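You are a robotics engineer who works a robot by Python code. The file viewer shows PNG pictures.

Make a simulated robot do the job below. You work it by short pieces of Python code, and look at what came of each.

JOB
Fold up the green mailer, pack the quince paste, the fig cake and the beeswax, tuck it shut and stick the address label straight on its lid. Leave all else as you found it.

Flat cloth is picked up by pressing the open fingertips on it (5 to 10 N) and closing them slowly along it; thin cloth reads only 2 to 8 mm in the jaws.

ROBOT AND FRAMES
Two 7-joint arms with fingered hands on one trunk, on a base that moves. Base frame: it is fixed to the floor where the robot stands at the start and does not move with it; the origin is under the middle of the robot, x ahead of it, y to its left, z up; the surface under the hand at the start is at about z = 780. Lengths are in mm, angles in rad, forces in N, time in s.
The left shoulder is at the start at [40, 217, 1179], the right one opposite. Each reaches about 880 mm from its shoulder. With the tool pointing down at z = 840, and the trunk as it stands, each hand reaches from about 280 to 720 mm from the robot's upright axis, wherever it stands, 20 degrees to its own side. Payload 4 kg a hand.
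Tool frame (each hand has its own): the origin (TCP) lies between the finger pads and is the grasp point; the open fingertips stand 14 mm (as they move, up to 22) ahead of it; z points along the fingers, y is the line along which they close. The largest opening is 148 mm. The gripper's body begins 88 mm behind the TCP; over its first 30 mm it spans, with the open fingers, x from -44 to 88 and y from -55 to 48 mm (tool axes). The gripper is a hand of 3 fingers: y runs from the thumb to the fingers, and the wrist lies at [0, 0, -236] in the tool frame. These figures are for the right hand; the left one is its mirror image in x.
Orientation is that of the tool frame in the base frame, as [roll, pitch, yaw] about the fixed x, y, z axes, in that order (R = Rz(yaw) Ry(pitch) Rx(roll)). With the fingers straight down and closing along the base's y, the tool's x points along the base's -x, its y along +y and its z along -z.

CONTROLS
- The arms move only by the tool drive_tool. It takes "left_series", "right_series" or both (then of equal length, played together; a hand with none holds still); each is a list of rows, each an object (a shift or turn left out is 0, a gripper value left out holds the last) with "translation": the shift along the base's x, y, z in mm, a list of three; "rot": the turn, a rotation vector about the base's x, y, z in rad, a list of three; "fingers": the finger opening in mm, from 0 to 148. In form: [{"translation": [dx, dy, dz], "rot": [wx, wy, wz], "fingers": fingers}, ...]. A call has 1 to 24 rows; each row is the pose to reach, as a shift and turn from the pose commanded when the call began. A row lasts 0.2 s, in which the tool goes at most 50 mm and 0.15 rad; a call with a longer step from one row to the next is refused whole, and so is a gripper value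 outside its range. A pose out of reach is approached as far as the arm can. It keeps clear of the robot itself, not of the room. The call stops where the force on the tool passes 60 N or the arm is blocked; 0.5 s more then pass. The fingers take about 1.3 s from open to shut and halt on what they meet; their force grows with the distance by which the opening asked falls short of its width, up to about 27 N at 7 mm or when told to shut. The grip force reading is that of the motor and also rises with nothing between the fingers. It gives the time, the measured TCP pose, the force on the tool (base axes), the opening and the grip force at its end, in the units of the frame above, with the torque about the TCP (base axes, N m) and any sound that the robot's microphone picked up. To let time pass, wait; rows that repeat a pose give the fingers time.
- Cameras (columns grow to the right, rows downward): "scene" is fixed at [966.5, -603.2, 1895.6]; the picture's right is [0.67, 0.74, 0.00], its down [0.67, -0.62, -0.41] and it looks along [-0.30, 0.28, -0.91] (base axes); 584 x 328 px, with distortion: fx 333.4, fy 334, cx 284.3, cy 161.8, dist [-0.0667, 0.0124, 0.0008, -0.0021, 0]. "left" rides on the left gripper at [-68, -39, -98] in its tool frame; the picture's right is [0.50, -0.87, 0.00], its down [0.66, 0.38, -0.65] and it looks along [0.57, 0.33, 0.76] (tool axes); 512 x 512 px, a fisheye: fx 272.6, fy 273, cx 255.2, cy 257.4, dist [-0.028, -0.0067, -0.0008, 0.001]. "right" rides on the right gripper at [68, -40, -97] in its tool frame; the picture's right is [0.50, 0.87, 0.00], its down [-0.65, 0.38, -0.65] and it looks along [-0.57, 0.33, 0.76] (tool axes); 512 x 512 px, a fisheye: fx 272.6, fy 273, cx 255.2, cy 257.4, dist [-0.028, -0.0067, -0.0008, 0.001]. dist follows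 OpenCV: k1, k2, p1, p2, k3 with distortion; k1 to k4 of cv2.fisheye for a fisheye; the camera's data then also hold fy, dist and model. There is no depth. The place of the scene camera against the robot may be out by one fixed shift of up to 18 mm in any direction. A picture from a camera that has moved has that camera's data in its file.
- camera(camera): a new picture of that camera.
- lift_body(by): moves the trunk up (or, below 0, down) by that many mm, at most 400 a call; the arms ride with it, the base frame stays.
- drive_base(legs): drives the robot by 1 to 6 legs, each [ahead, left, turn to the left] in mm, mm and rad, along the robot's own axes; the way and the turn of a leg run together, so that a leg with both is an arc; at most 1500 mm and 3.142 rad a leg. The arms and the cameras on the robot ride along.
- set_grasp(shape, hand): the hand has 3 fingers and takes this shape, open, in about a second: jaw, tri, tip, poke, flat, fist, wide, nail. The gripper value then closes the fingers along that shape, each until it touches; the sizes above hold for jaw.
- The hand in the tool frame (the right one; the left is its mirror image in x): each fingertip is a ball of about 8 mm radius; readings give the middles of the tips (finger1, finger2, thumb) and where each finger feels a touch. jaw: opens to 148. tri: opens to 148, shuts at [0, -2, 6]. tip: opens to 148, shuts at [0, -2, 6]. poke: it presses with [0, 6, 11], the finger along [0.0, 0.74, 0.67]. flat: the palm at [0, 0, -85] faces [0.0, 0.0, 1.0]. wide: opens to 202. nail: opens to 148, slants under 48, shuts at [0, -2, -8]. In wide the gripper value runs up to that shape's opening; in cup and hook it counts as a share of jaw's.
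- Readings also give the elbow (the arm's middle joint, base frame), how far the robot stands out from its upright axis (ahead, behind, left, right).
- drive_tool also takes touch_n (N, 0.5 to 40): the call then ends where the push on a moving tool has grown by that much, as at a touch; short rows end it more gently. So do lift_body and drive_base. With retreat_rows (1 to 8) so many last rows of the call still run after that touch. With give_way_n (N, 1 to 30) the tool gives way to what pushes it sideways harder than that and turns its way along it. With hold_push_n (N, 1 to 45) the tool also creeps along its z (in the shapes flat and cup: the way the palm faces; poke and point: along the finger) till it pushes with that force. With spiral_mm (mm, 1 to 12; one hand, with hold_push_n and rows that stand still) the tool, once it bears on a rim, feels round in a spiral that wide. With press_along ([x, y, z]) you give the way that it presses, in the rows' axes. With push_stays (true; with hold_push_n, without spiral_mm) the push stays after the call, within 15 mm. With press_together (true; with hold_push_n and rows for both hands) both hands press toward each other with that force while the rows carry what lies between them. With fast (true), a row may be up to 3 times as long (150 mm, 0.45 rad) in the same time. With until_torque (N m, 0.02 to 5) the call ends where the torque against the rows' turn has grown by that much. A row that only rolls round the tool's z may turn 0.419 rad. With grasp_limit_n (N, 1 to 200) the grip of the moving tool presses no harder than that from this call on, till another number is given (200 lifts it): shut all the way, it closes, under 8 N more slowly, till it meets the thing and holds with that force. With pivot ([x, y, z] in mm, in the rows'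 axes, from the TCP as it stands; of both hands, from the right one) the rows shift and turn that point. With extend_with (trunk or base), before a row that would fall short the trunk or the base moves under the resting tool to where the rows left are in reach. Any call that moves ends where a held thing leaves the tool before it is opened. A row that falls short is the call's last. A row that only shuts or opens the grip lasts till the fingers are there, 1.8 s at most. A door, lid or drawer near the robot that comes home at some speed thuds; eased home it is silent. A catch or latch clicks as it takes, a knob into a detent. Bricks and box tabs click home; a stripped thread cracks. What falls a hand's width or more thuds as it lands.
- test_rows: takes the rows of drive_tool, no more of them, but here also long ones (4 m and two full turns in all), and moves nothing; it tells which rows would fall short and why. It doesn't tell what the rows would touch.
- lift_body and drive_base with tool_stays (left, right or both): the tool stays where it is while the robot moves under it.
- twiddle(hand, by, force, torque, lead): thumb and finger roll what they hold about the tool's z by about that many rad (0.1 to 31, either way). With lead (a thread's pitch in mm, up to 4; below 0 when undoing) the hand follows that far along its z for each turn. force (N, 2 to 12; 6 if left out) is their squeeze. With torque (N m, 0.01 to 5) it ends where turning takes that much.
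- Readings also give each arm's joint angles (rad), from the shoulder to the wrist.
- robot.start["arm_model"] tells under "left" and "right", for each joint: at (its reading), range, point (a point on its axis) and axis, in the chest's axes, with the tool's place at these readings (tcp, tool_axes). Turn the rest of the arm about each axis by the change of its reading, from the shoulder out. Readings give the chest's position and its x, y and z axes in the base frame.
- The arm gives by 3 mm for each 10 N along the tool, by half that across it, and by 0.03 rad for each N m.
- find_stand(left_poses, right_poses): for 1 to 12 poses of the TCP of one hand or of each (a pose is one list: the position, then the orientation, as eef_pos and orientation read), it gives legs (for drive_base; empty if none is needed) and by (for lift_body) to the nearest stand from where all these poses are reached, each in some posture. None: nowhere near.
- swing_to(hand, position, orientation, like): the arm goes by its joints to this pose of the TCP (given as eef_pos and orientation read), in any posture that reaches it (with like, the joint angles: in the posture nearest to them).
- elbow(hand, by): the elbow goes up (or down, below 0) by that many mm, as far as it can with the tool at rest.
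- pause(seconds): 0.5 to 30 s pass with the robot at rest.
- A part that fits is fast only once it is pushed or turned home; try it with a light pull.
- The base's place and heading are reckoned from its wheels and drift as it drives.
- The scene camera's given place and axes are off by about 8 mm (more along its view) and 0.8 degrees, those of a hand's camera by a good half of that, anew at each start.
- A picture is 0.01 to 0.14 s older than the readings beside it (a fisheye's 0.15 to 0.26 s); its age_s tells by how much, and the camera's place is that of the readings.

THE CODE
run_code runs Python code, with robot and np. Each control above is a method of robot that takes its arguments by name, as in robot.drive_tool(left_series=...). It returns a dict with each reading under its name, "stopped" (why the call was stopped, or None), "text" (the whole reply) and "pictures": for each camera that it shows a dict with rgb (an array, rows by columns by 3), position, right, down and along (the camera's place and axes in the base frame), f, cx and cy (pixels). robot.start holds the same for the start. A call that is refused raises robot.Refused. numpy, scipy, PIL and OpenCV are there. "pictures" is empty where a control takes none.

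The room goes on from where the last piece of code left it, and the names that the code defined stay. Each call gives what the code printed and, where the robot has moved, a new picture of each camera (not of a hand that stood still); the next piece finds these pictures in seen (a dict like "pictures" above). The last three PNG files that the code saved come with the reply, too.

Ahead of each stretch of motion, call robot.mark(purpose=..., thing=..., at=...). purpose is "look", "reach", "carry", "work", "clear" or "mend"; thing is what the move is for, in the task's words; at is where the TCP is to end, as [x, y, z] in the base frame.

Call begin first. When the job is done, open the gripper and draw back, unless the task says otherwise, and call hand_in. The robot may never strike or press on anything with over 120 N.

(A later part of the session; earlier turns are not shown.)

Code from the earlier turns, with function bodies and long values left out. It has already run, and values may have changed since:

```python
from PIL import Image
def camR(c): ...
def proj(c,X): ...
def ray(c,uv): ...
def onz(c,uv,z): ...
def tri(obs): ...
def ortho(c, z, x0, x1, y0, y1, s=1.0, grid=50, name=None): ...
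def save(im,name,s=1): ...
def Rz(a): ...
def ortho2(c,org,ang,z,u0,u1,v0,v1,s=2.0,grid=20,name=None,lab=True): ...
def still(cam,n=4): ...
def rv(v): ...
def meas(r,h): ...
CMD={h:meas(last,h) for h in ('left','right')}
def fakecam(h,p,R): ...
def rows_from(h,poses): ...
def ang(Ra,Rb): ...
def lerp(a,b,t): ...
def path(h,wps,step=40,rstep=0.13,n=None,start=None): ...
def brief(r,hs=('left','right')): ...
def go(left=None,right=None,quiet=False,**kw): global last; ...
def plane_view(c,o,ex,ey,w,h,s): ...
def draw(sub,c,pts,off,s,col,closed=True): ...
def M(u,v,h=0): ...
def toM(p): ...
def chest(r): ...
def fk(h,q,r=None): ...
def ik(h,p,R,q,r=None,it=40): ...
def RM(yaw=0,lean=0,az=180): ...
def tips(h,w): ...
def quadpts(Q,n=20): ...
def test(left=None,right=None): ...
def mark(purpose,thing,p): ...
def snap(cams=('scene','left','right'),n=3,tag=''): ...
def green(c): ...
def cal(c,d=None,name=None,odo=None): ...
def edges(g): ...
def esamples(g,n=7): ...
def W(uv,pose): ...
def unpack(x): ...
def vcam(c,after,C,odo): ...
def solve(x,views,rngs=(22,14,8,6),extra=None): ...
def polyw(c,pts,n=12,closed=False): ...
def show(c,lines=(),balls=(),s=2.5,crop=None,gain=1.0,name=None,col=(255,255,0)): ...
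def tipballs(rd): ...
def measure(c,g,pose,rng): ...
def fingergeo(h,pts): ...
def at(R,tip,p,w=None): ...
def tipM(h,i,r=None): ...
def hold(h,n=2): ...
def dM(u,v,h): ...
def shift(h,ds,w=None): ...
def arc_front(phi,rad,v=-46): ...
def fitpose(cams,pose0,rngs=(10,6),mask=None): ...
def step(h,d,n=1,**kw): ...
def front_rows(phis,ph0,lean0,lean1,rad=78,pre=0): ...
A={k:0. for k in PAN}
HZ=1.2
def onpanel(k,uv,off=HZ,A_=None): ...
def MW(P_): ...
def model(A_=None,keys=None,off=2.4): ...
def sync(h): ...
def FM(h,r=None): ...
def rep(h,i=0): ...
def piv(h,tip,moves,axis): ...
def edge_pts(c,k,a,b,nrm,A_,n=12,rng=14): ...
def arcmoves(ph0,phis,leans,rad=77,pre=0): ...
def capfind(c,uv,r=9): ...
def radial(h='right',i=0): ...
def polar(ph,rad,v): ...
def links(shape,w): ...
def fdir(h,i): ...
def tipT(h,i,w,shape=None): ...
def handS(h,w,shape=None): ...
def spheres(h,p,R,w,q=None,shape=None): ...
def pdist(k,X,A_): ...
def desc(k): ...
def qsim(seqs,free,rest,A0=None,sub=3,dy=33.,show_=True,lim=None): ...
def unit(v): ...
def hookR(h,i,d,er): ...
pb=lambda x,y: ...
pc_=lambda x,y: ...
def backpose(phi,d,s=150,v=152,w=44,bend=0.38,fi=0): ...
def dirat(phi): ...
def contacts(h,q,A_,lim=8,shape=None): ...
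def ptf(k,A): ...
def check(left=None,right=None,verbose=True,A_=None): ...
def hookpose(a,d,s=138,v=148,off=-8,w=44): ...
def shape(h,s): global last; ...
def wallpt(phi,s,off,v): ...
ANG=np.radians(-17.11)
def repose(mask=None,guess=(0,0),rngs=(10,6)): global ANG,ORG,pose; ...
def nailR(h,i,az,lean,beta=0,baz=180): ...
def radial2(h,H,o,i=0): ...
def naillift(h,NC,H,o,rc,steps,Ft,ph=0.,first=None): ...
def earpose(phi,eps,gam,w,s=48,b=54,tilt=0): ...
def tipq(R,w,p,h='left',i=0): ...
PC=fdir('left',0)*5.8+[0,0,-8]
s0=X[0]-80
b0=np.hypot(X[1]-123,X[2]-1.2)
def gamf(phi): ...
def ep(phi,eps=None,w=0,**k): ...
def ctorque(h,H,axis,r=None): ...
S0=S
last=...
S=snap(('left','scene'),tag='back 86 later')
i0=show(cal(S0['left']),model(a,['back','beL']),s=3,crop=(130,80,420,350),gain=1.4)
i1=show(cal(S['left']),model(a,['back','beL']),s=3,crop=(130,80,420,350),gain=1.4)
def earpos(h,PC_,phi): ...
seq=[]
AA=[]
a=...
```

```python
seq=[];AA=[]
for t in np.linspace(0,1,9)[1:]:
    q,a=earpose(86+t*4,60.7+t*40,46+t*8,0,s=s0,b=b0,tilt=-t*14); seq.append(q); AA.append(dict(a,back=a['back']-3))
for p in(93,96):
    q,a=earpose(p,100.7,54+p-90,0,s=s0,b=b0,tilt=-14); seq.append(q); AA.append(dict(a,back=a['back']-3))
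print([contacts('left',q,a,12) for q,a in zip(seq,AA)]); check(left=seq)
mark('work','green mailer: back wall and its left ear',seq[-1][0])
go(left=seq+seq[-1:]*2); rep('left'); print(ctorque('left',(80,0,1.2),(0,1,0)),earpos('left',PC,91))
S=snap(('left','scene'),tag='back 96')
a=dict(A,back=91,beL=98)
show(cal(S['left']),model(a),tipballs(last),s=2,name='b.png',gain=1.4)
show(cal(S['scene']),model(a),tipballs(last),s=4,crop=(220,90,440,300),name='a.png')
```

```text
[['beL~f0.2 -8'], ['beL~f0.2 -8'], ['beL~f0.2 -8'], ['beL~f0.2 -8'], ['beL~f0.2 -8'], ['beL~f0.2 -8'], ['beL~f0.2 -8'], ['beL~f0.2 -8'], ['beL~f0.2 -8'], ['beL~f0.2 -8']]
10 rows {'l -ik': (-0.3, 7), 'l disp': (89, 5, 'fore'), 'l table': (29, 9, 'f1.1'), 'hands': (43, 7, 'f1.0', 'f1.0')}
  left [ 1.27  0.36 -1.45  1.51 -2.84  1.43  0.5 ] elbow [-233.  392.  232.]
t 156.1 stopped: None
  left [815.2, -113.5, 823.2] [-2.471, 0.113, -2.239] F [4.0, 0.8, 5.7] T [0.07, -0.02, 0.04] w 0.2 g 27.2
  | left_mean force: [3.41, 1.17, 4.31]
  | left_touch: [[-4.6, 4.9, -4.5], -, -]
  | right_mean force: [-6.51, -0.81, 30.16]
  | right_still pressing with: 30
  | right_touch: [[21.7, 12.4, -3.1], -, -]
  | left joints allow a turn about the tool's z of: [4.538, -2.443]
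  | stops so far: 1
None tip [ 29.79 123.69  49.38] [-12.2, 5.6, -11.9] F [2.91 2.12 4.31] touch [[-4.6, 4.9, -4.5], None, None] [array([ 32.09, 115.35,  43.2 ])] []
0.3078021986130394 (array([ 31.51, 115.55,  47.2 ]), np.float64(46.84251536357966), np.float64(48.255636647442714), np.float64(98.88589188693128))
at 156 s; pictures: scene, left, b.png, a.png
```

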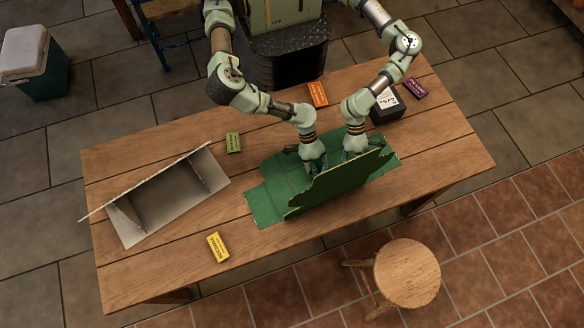

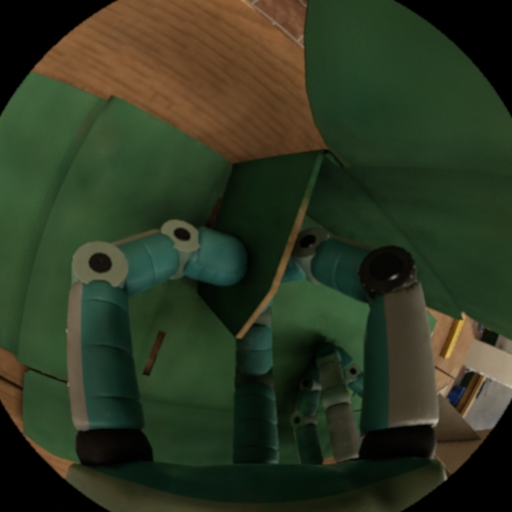

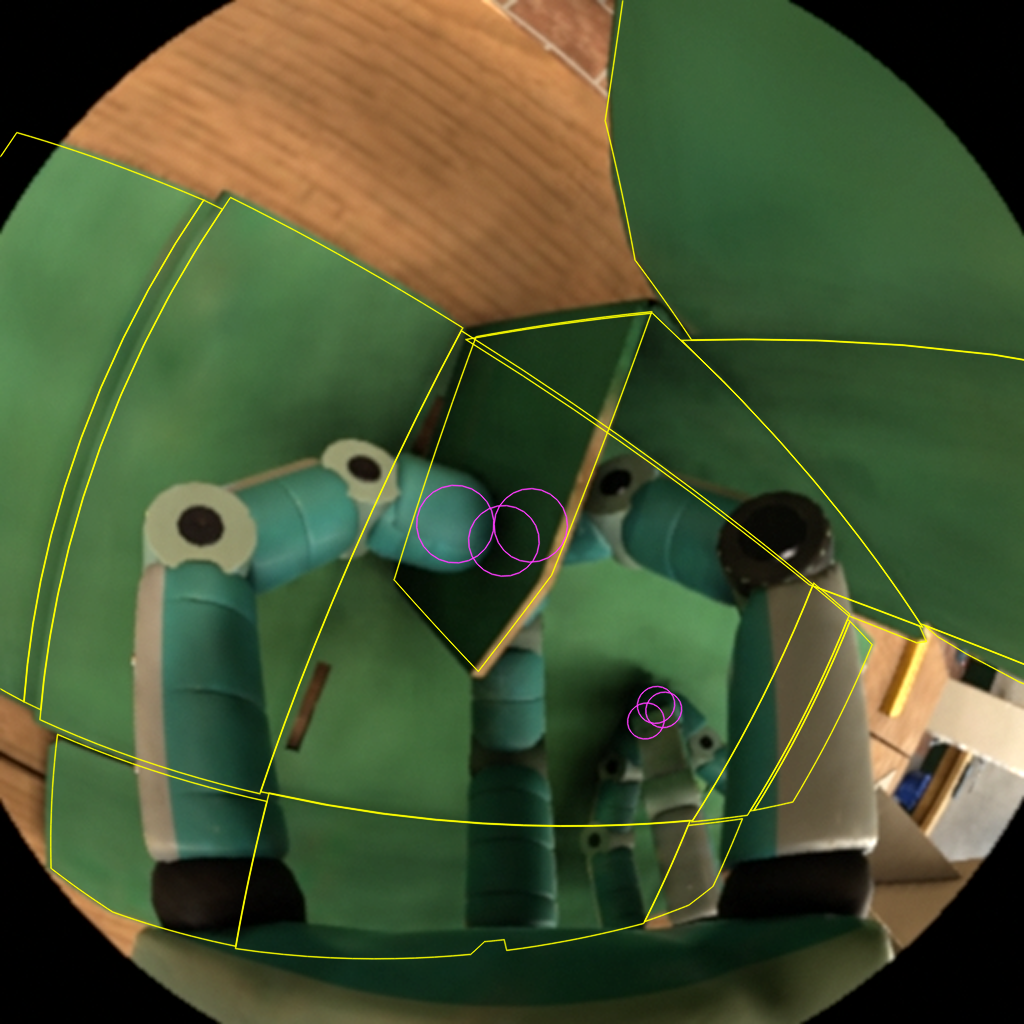

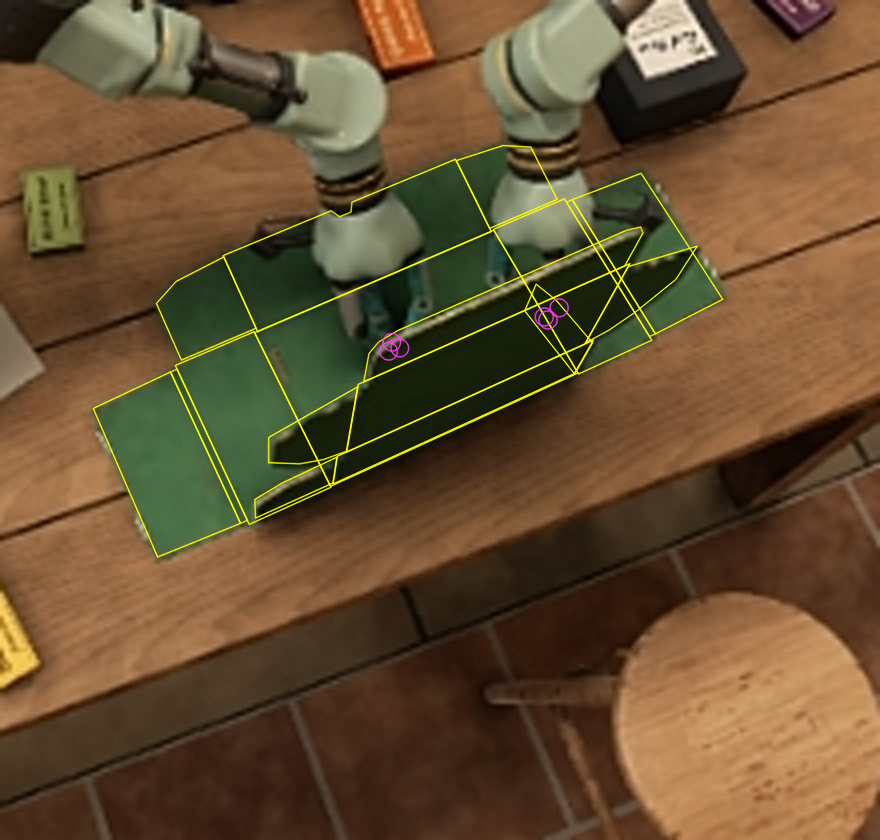

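```python
seq=[earpose(p,102,54+p-90,0,s=s0,b=b0,tilt=-14)[0] for p in(98,100)]
go(left=seq+seq[-1:]*2,quiet=True); rep('left'); print(ctorque('left',(80,0,1.2),(0,1,0)),earpos('left',PC,94))
S=snap(('left','scene'),tag='back 100')
a=dict(A,back=94,beL=100)
show(cal(S['left']),model(a),tipballs(last),s=2,name='b.png',gain=1.4)
show(cal(S['scene']),model(a),tipballs(last),s=4,crop=(220,90,440,300),name='a.png')
```

```text
None tip [ 30.22 124.75  49.39] [-12.4, 5.1, -11.9] F [7.25 3.18 9.05] touch [[-4.6, 5.6, -5.2], None, None] [array([ 31.41, 116.66,  43.14])] []
0.7207620260623864 (array([ 31.72, 116.58,  47.04]), np.float64(49.09226229903346), np.float64(45.42270053924694), np.float64(98.12440030649223))
at 157 s; pictures: scene, b.png, a.png
```

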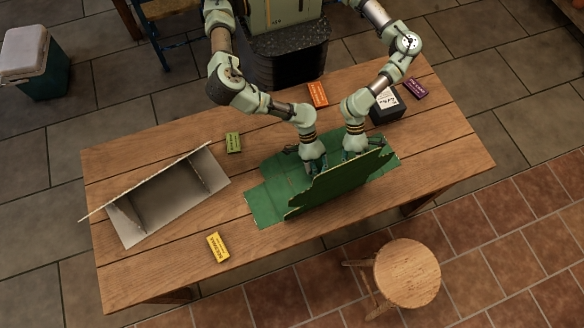

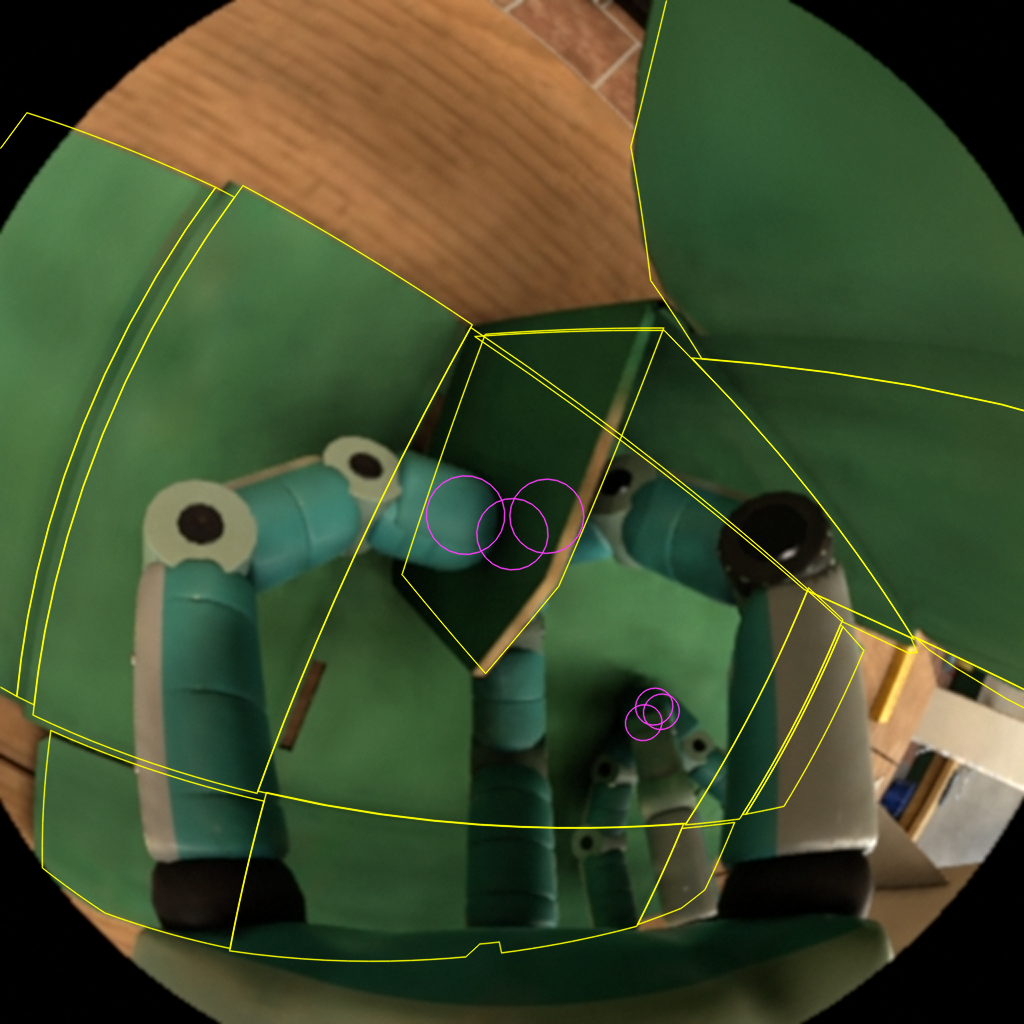

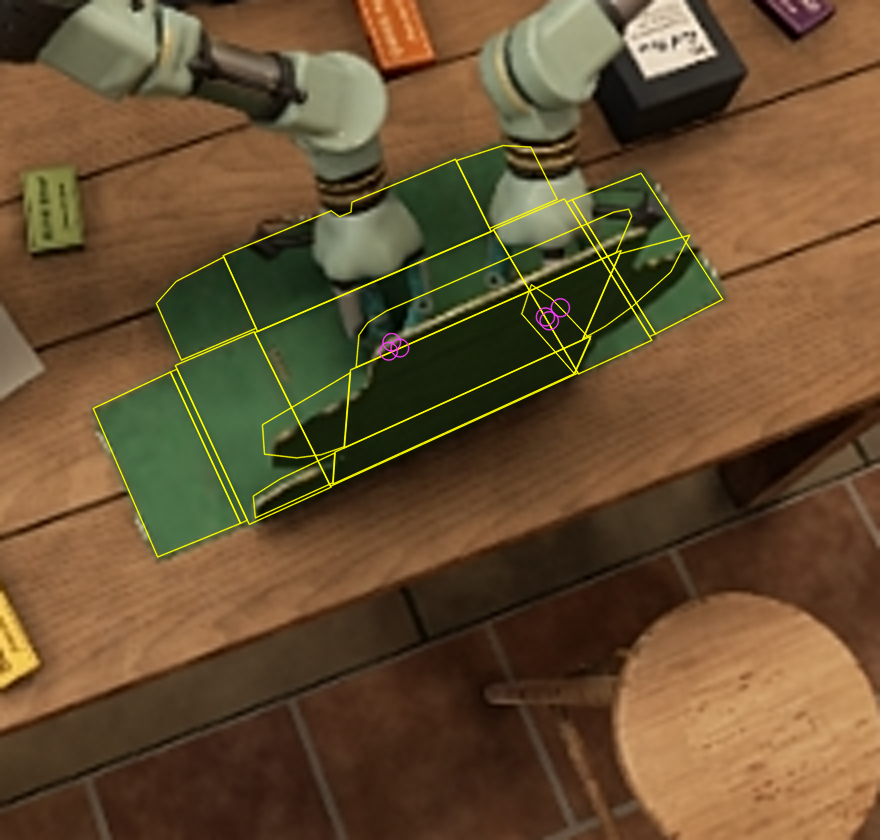

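```python
A['back']=90.5; A['beL']=98.
Rh=RM(90,9,195); TIP=np.array([0,0,6.])
qa=(CMD['right'][0],CMD['right'][1],0); pm,Rm_=meas(last,'right')
q1=(pm+[0,0,12],Rm_,0); q2=at(Rh,TIP,M(-5,-58,16),0)
seqR=path('right',[q1],n=1,start=(pm,Rm_,0))+path('right',[q2],start=q1,rstep=0.14)
check(right=seqR,A_=A); test(right=seqR)
for f in (90,105,115,123): print(f,contacts('right',at(Rh,TIP,M(-5,-58,10),0),dict(A,front=f),25))
```

```text
10 rows {'r -ik': (-0.2, 8), 'r board': (113, 0, 'fore'), 'r table': (7, 8, 'f0.2'), 'r floor': (5, 7, 'f0.2'), 'hands': (44, 0, 'f1.0', 'f1.0')}
  right [ 1.74  0.22 -2.28  1.14 -1.44  1.07  0.41] elbow [-255. -199.  379.]
every row is in reach
right fingertips at the last pose, as now bent (base frame): [[724.0, -263.0, 783.0], [728.0, -254.0, 782.0], [734.0, -264.0, 782.0]]
90 ['floor~f0.2 -1']
105 ['floor~f0.2 -1', 'front~f0.0 11', 'feR~f0.0 24']
115 ['floor~f0.2 -1', 'front~f0.0 -1', 'feR~f0.0 19']
123 ['floor~f0.2 -1', 'front~f0.0 -9', 'feR~f0.0 17']
at 157 s; pictures: scene
```

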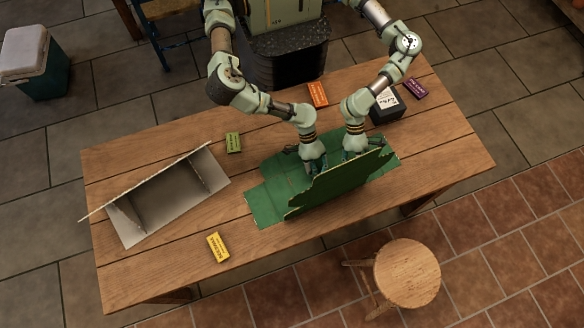

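```python
last=robot.pause(seconds=6); print(FM('left'))
q2=at(Rh,TIP,M(5,-58,14),0); sync('right')
seqR=path('right',[q1],n=1,start=(pm,Rm_,0))+path('right',[q2],start=q1,rstep=0.14)
mark('reach','green mailer: floor panel (hold it down)',q2[0])
go(left=shift('left',[(2.5,1,0.5)]),right=seqR,quiet=True); rep('left')
mark('work','green mailer: floor panel (hold it down)',q2[0]-[0,0,4])
go(right=hold('right',6),hold_push_n=28,push_stays=True,press_along=[0,0,-1]); rep('right'); rep('left')
```

```text
[7.43 3.31 9.47]
None tip [ 29.98 124.2   49.85] [-11.6, 5.0, -12.9] F [ 1.88  0.69 10.1 ] touch [[-3.7, 5.7, -5.3], None, None] [array([ 31.51, 115.94,  42.77])] []
t 166.9 stopped: None
  right [738.5, -257.7, 797.1] [-2.972, 0.058, -1.866] F [-1.1, 10.9, 28.1] T [0.22, -0.02, 0.02] w 0.0 g 26.8
  | left_mean force: [3.48, -0.43, 9.25]
  | left_touch: [[-4.0, 6.3, -6.0], -, -]
  | right_mean force: [-1.12, 9.65, 25.96]
  | right_still pressing with: 28
  | right_touch: [-, [-2.6, 0.5, 8.5], -]
  | right joints allow a turn about the tool's z of: [2.618, -3.316]
  | stops so far: 1
None tip [  3.81 -54.31   9.89] [3.0, 3.1, 5.6] F [-3.92  8.89 25.96] touch [None, [-2.6, 0.5, 8.5], None] [array([  6.84, -48.57,   7.8 ])] []
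None tip [ 29.98 124.2   49.85] [-11.6, 5.0, -12.9] F [3.45 0.62 9.25] touch [[-4.0, 6.3, -6.0], None, None] [array([ 30.75, 116.51,  42.96])] []
at 167 s; pictures: scene, right
```

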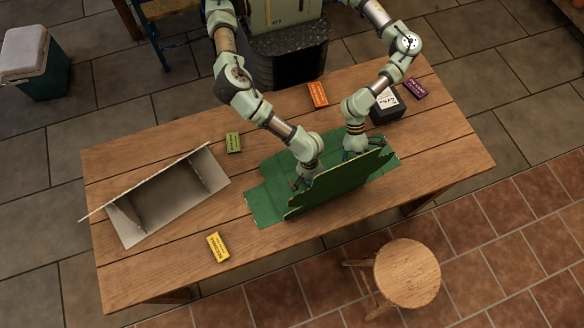

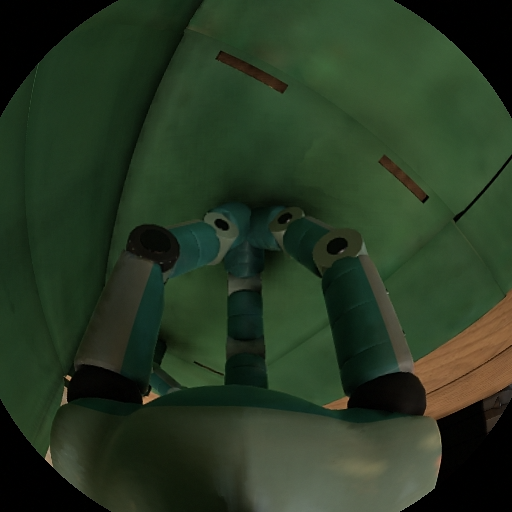

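```python
sync('left'); pL,RL=CMD['left']; dL=-RL[:,2]
Arest=dict(A,back=79.,beL=86.)
W=54
def frontq(phi,lean,s=66,v=62,off=-9.2,w=W,az=180):
    a=dict(Arest,front=phi); return at(nailR('left',1,az,lean),tipT('left',1,w),MW(onpanel('front',(-80-s,v),HZ+off,a)),w),a
Rf=nailR('left',1,180,18)
qo=(pL,RL,26); qw=(pL+dL*62,RL,W)
qa=tipq(Rf,W,(-150,75,75),i=1); qb=tipq(Rf,W,(-178,62,30),i=1); qc=tipq(Rf,W,(-174,62,11),i=1)
seqA=[qo]+path('left',[qw],start=qo,step=32)+path('left',[qa,qb,qc],start=qw,step=36)
check(left=seqA,A_=Arest); print([contacts('left',q,Arest,6) for q in seqA])
seqB=[tipq(Rf,W,(-160,62,9.8),i=1),tipq(Rf,W,(-147,62,9.8),i=1)]; AB=[dict(Arest,front=12),dict(Arest,front=16)]
for phi in np.arange(24,113,8):
    q,a=frontq(phi,np.interp(phi,[16,60,112],[18,14,8])); seqB.append(q); AB.append(a)
check(left=seqB,A_=AB); print([contacts('left',q,a,6) for q,a in zip(seqB,AB)]); test(left=seqA); test(left=seqB)
```

```text
12 rows {'l -ik': (-0.2, 0), 'l table': (3, 11, 'f1.2'), 'l beL': (-5, 0, 'f0.2'), 'hands': (53, 7, 'f2.1', 'palm'), 'l disp': (111, 2, 'f0.0'), 'l front': (7, 11, 'f0.2')}
  left [ 1.56  0.18 -1.87  1.79 -2.43  1.58  0.26] elbow [-211.  329.  325.]
[['beL~f0.2 -5'], ['beL~f0.2 6'], [], [], [], [], [], [], [], [], [], []]
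14 rows {'l -ik': (-0.0, 0), 'l table': (2, 0, 'f1.2'), 'l front': (-1, 0, 'f1.2'), 'hands': (4, 10, 'f2.0', 'palm')}
  left [ 1.61  0.08 -1.79  1.13 -2.03  1.59 -0.39] elbow [-212.  293.  345.]
[['front~f1.2 -1'], ['front~f1.2 0'], ['front~f1.2 -0'], ['front~f1.2 -0'], ['front~f1.2 -0'], ['front~f1.2 0'], ['front~f1.2 0'], ['front~f1.2 0'], ['front~f1.2 0'], ['front~f1.2 -0'], ['front~f1.2 -0'], ['front~f1.2 0'], ['front~f1.2 -0'], ['front~f1.2 0']]
every row is in reach
left fingertips at the last pose, as now bent (base frame): [[636.0, -98.0, 809.0], [625.0, -105.0, 799.0], [629.0, -113.0, 802.0]]
every row is in reach
left fingertips at the last pose, as now bent (base frame): [[745.0, -132.0, 857.0], [732.0, -138.0, 849.0], [736.0, -146.0, 850.0]]
at 167 s; pictures: scene
```

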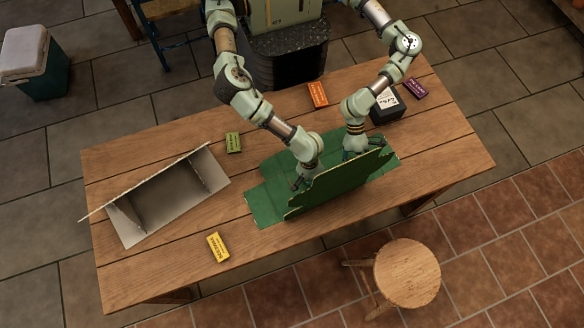

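```python
def frontq(phi,lean,s=66,v=62,off=-9.2,w=W,az=180,beta=0):
    a=dict(Arest,front=phi); return at(nailR('left',1,az,lean,beta,90),tipT('left',1,w),MW(onpanel('front',(-80-s,v),HZ+off,a)),w),a
for v,az,beta in[(80,180,8),(80,180,14),(80,190,10),(90,180,10),(75,170,12)]:
    seqB=[];AB=[]
    for phi in np.arange(16,113,8):
        q,a=frontq(phi,np.interp(phi,[16,60,112],[18,15,12]),v=v,az=az,beta=beta*min(1,(phi-16)/50)); seqB.append(q); AB.append(a)
    print(v,az,beta); check(left=seqB,A_=AB)
```

```text
80 180 8
13 rows {'l -ik': (-0.2, 1), 'l table': (3, 0, 'f1.2'), 'l front': (-1, 0, 'f1.2'), 'hands': (33, 9, 'f2.0', 'palm')}
  left [ 1.59  0.25 -1.73  1.36 -2.08  1.44 -0.24] elbow [-213.  354.  337.]
80 180 14
13 rows {'l -ik': (-0.0, 0), 'l table': (3, 0, 'f1.2'), 'l front': (-1, 0, 'f1.2'), 'hands': (40, 9, 'f2.1', 'palm')}
  left [ 1.55  0.32 -1.68  1.4  -2.06  1.37 -0.22] elbow [-216.  378.  324.]
80 190 10
13 rows {'l -ik': (-0.2, 7), 'l table': (3, 0, 'f1.2'), 'l front': (-1, 0, 'f1.2'), 'l feL': (10, 0, 'f0.2'), 'hands': (45, 8, 'f2.0', 'palm')}
  left [ 1.56  0.27 -1.69  1.37 -2.13  1.49 -0.09] elbow [-213.  361.  328.]
90 180 10
13 rows {'l -ik': (-0.0, 0), 'l table': (3, 0, 'f1.2'), 'l front': (-1, 0, 'f1.2'), 'l feL': (11, 0, 'f0.2'), 'hands': (45, 9, 'f2.0', 'palm')}
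  left [ 1.58  0.3  -1.72  1.39 -2.07  1.41 -0.24] elbow [-215.  372.  333.]
75 170 12
13 rows {'l -ik': (-0.0, 0), 'l table': (3, 0, 'f1.2'), 'l front': (-1, 0, 'f1.2'), 'hands': (24, 11, 'f2.1', 'palm')}
  left [ 1.57  0.29 -1.72  1.38 -2.01  1.33 -0.38] elbow [-214.  367.  332.]
at 167 s; pictures: none, as the robot has not moved
```

```python
Rf=nailR('left',1,184,18)
qa=tipq(Rf,W,(-150,88,72),i=1); qb=tipq(Rf,W,(-178,80,32),i=1); qc=tipq(Rf,W,(-174,80,12),i=1)
seqA=path('left',[qw],start=qo,step=32)+path('left',[qa,qb,qc],start=qw,step=36)
mark('clear','green mailer: back left ear',qw[0])
go(left=[qo],quiet=True)
mark('reach','green mailer: front wall',qc[0])
go(left=seqA); rep('left',1)
S=snap(tag='before front')
show(cal(S['left']),model(Arest),tipballs(last),s=2,name='b.png',gain=1.4)
show(cal(S['right']),model(Arest),tipballs(last),s=2,name='c.png',gain=1.4)
show(cal(S['scene']),model(Arest),tipballs(last),s=4,crop=(220,90,440,300),name='a.png')
```

```text
t 172.3 stopped: None
  left [637.1, -88.9, 796.0] [-2.992, 0.267, -2.828] F [-0.2, 0.7, -0.5] T [0.01, 0.01, 0.0] w 52.1 g 0.0
  | right_still pressing with: 28
  | right_touch: [-, [-3.6, 0.9, 8.5], -]
  | left joints allow a turn about the tool's z of: [3.84, -2.967]
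  | stops so far: 1
None tip [-175.17   78.02    9.2 ] [29.6, 17.9, -4.8] F [-0.4   0.61 -0.5 ] touch None [] []
at 172 s; pictures: scene, left, b.png, c.png, a.png
```

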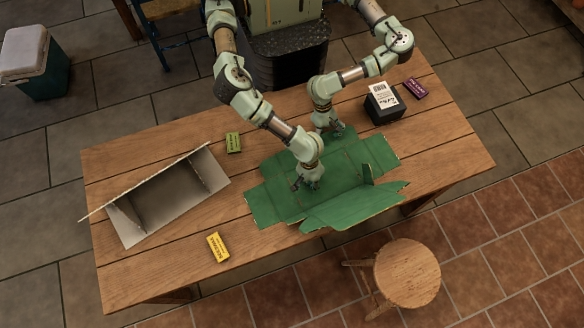

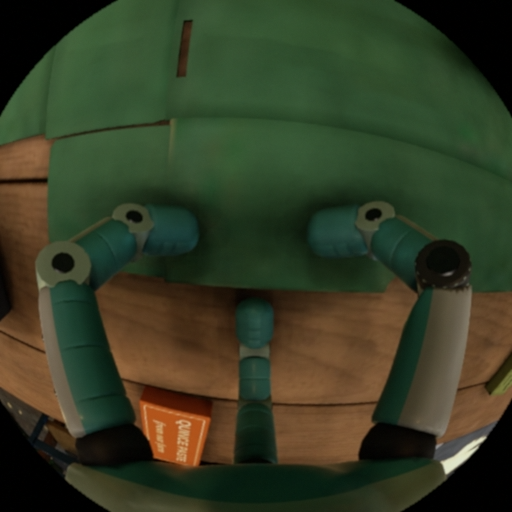

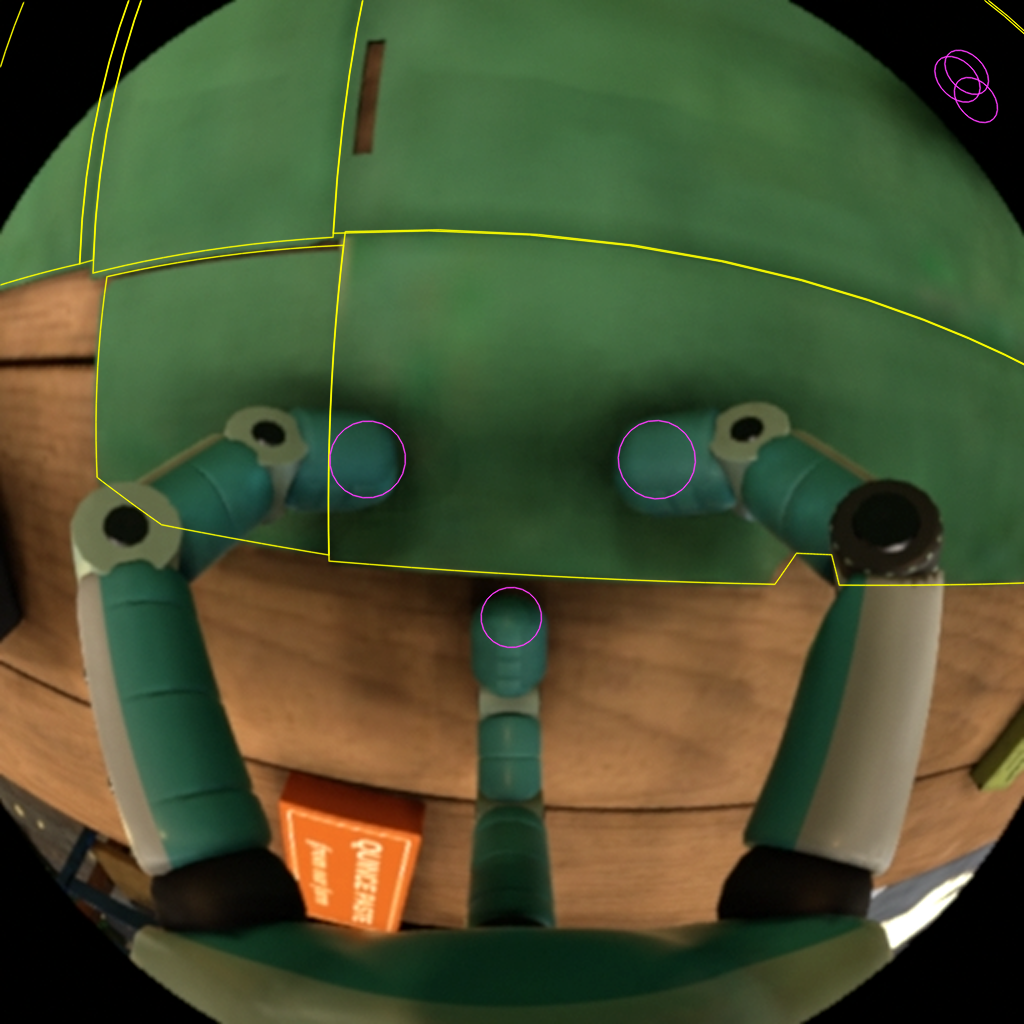

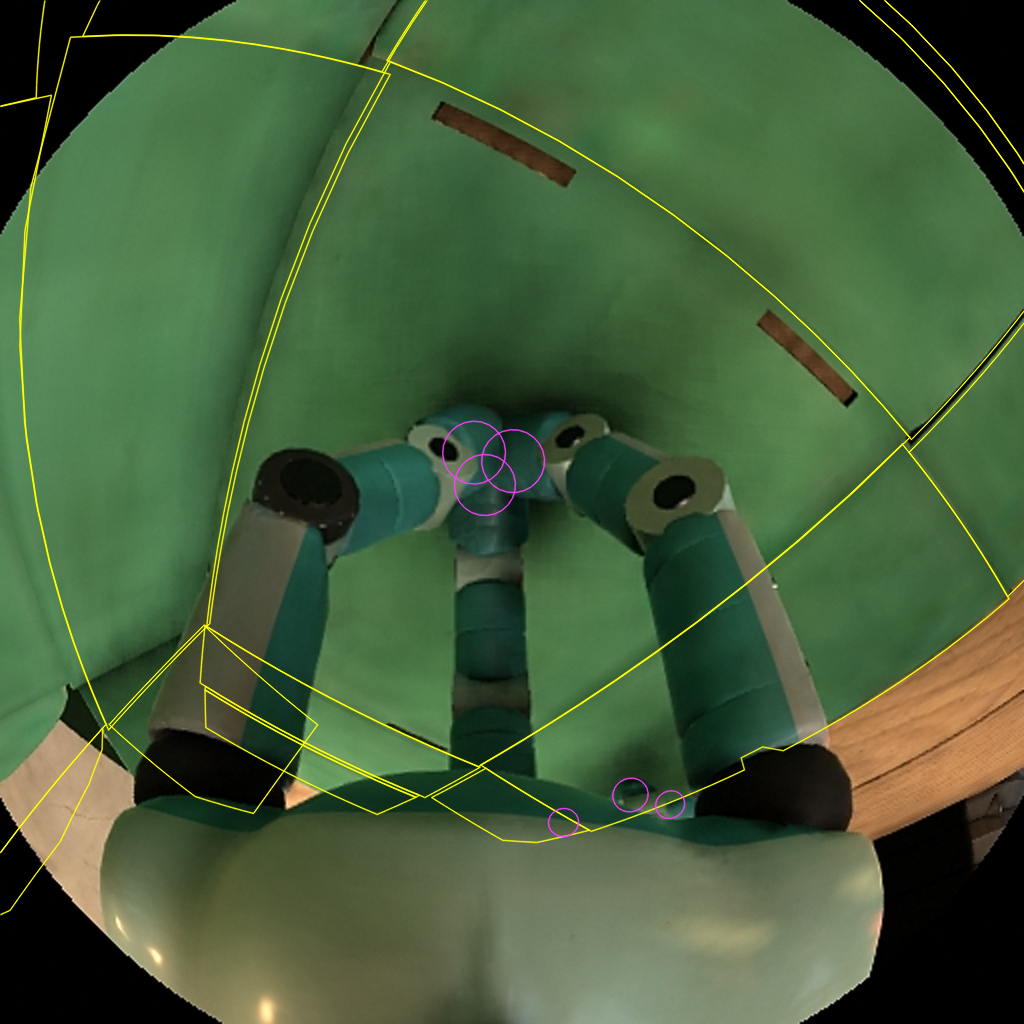

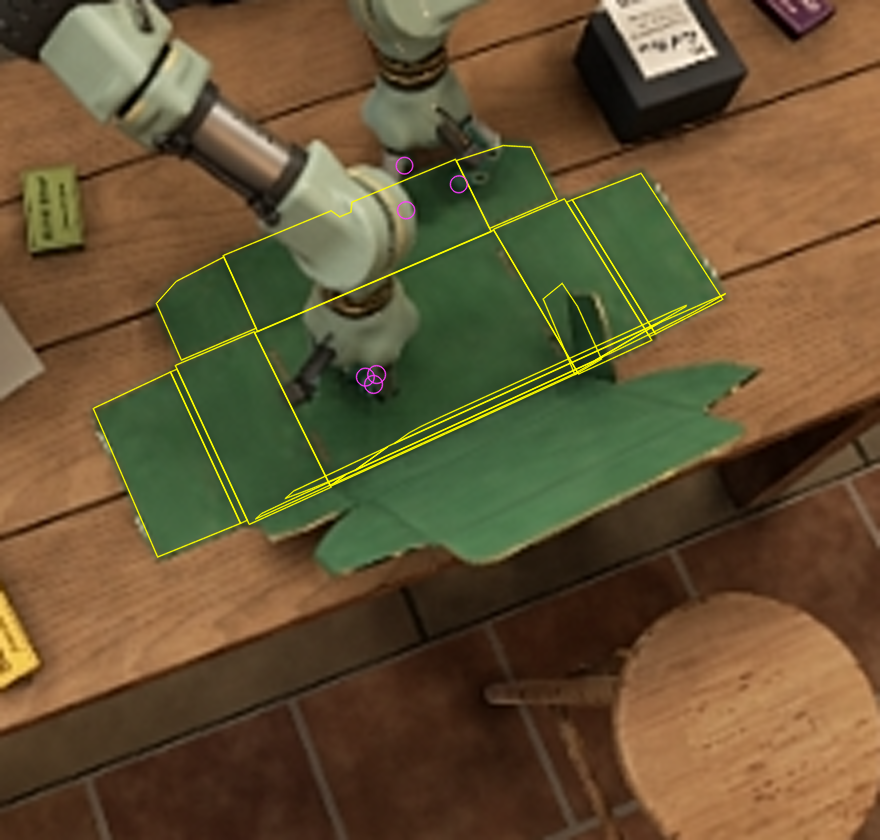

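```python
ims=[]
for b,l,e in[(58,-2,70),(62,-2,75)]:
    a=dict(A,back=b,lid=l,beL=e)
    ims.append(show(cal(S['scene']),model(a,['back','lid','tuck','duL','duR','beL','beR']),s=7,crop=(275,150,425,245),gain=1.4))
ims.append(show(cal(S['scene']),[],s=7,crop=(275,150,425,245),gain=1.4))
Image.fromarray(np.vstack(ims)).save('a.png')
show(cal(S['right']),model(dict(A,back=60,lid=-2,beL=72),['back','lid','beL','beR','duL']),s=2,name='c.png',gain=1.6)
```

```text
at 172 s; pictures: a.png, c.png
```

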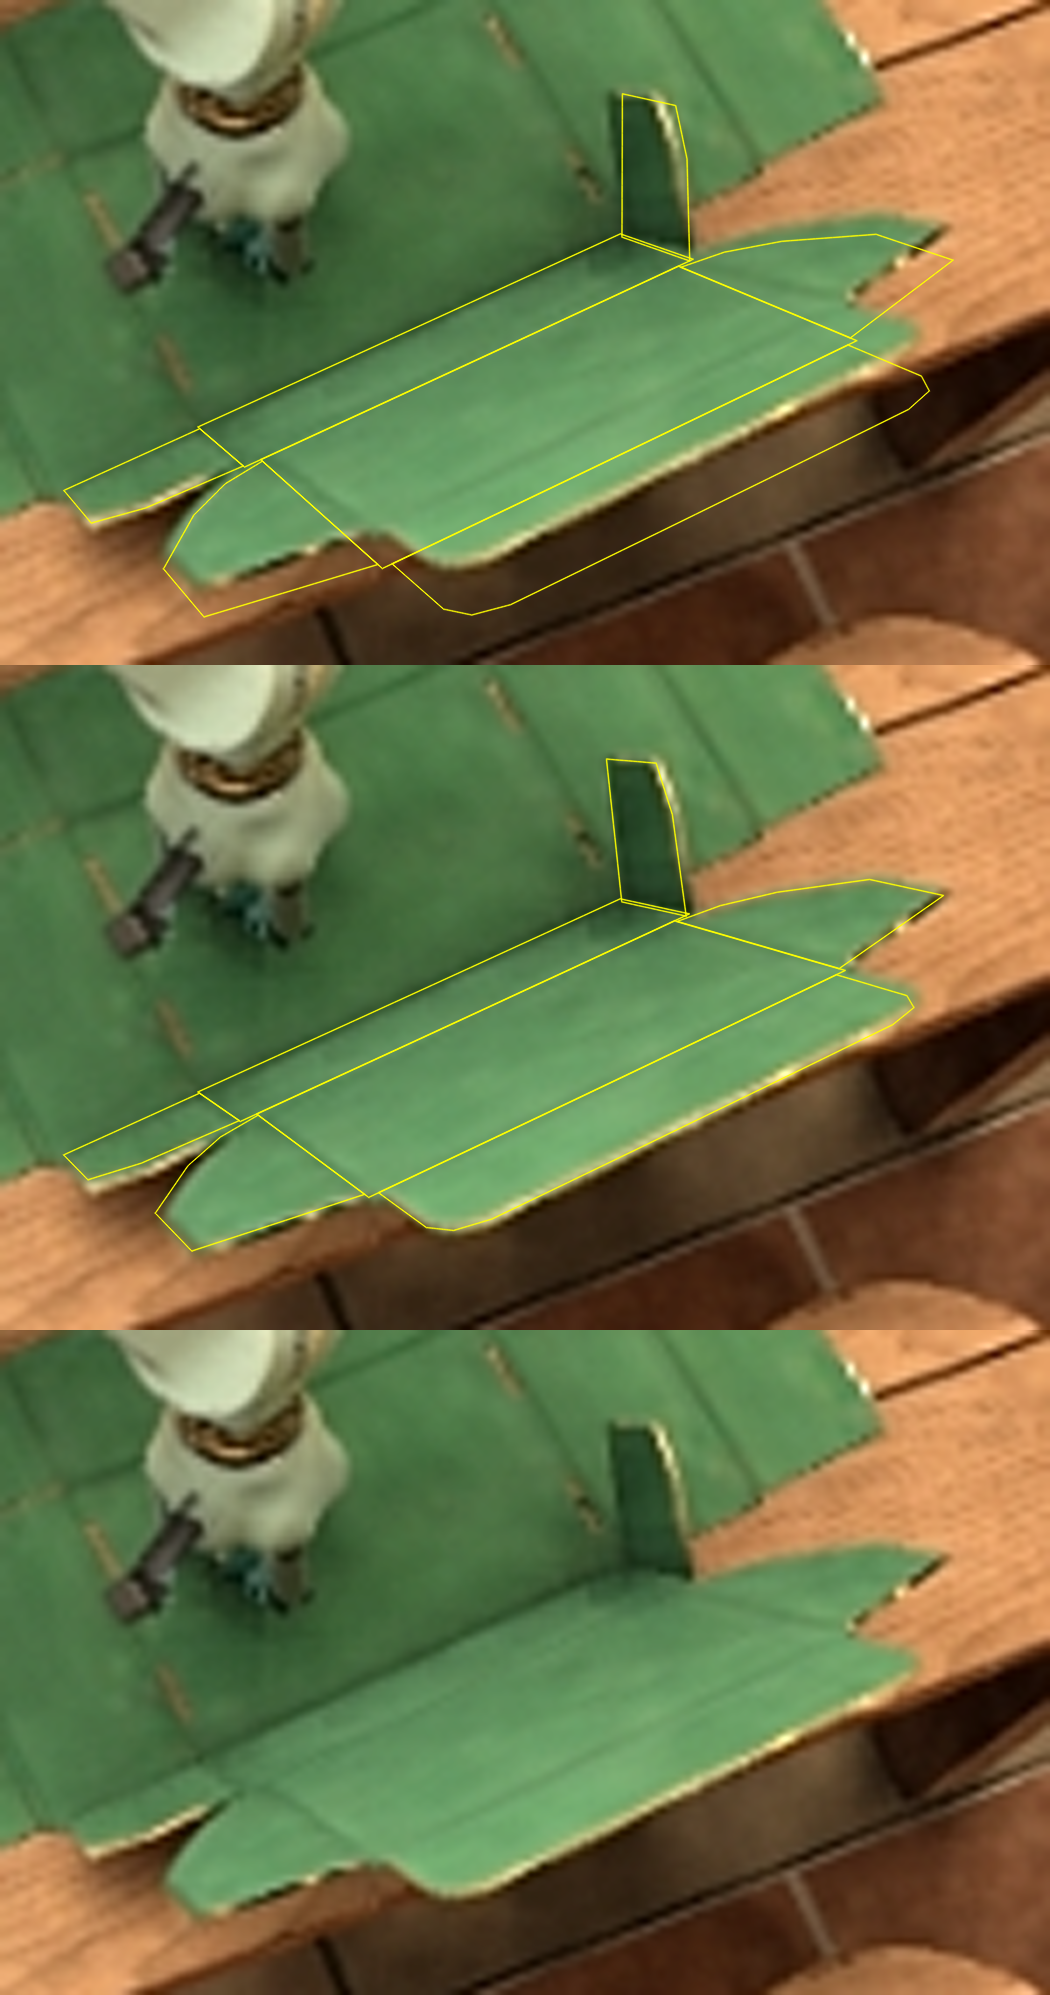

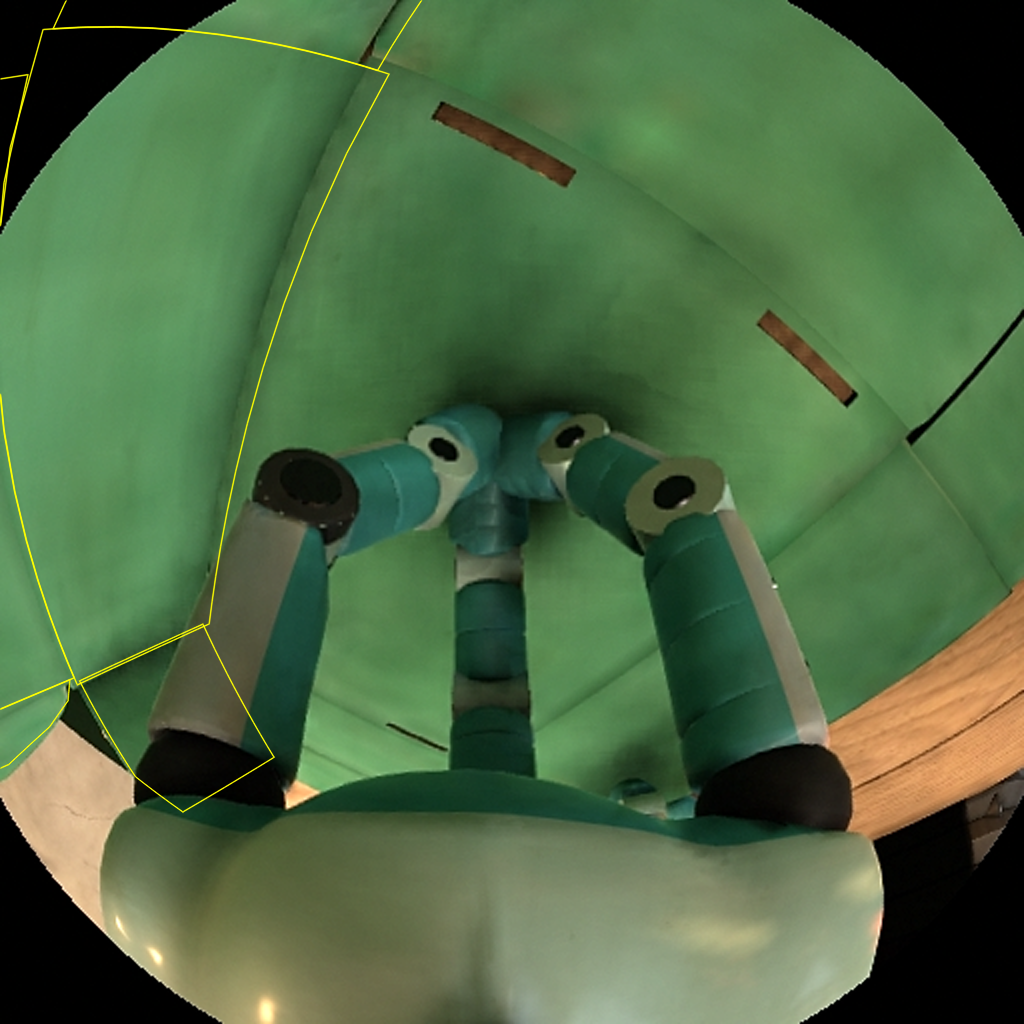

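```python
A.update(back=62.,lid=-2.,beL=74.); Arest=dict(A)
seqB=[tipq(Rf,W,(-161,80,11),i=1),tipq(Rf,W,(-148,80,11),i=1)]; AB=[dict(Arest,front=12),dict(Arest,front=16)]
def fq(phi): return frontq(phi,np.interp(phi,[16,60,120],[18,15,12]),v=80,az=184,beta=12*min(1,(phi-16)/50))
for phi in np.arange(24,65,8):
    q,a=fq(phi); seqB.append(q); AB.append(a)
check(left=seqB+[fq(p)[0] for p in(80,100,112,122)],A_=AB+[fq(p)[1] for p in(80,100,112,122)])
mark('work','green mailer: front wall',fq(120)[0][0])
go(left=seqB,quiet=True); rep('left',1); print(ctorque('left',(-80,0,1.2),(0,-1,0)))
```

```text
12 rows {'l -ik': (-0.0, 0), 'l table': (3, 0, 'f1.2'), 'l front': (-1, 0, 'f1.2'), 'l feL': (12, 0, 'f0.2'), 'hands': (42, 9, 'f2.1', 'palm')}
  left [ 1.54  0.28 -1.67  1.33 -2.09  1.42 -0.2 ] elbow [-212.  364.  322.]
None tip [-121.63   78.29   51.61] [31.5, 18.7, -4.1] F [-3.54 -0.05 -2.1 ] touch [None, [28.0, 15.0, -6.2], None] [array([-117.34,   77.79,   55.03])] []
0.3076181724647864
at 175 s; pictures: scene, left
```

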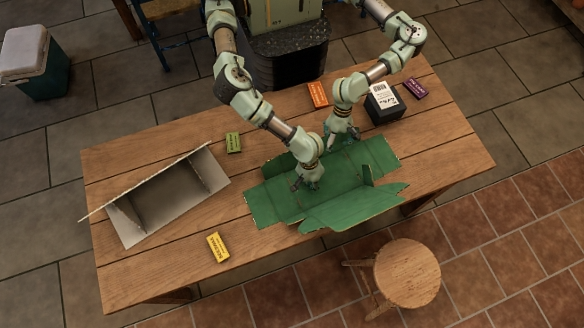

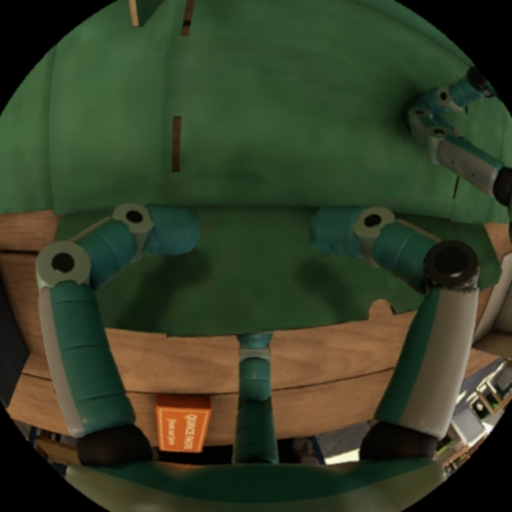

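```python
go(left=[fq(p)[0] for p in(74,84,94,104,113,121)],quiet=True); rep('left',1); print(ctorque('left',(-80,0,1.2),(0,-1,0)))
def wallang(h,i,u0=-80,sg=1):
    X=tipM(h,i); a=-(X[0]-u0)*sg; b=X[2]-1.2; r=np.hypot(a,b); return np.degrees(np.arctan2(b,a)+np.arcsin(9.2/r)),r
print(wallang('left',1))
for i in range(2):
    last=robot.pause(seconds=2); print(FM('left'),ctorque('left',(-80,0,1.2),(0,-1,0)),wallang('left',1))
S=snap(tag='front over')
a=dict(A,front=118)
show(cal(S['left']),model(a),tipballs(last),s=2,name='b.png',gain=1.4)
show(cal(S['right']),model(a),tipballs(last),s=2,name='c.png',gain=1.4)
```

```text
None tip [-58.73  77.9   61.16] [31.1, 17.1, -4.4] F [-4.38  0.95  1.2 ] touch [None, [26.5, 18.4, 4.7], None] [array([-53.91,  79.94,  52.32])] []
0.2916360697736571
(np.float64(117.84424399137498), np.float64(63.62474695993421))
[-3.99 -1.39  0.5 ] 0.18093424115264434 (np.float64(118.92914903261602), np.float64(64.30614648145529))
[-2.86 -0.43  1.3 ] 0.17163850681865261 (np.float64(119.26247277889188), np.float64(63.981766866859346))
at 181 s; pictures: scene, left, b.png, c.png
```

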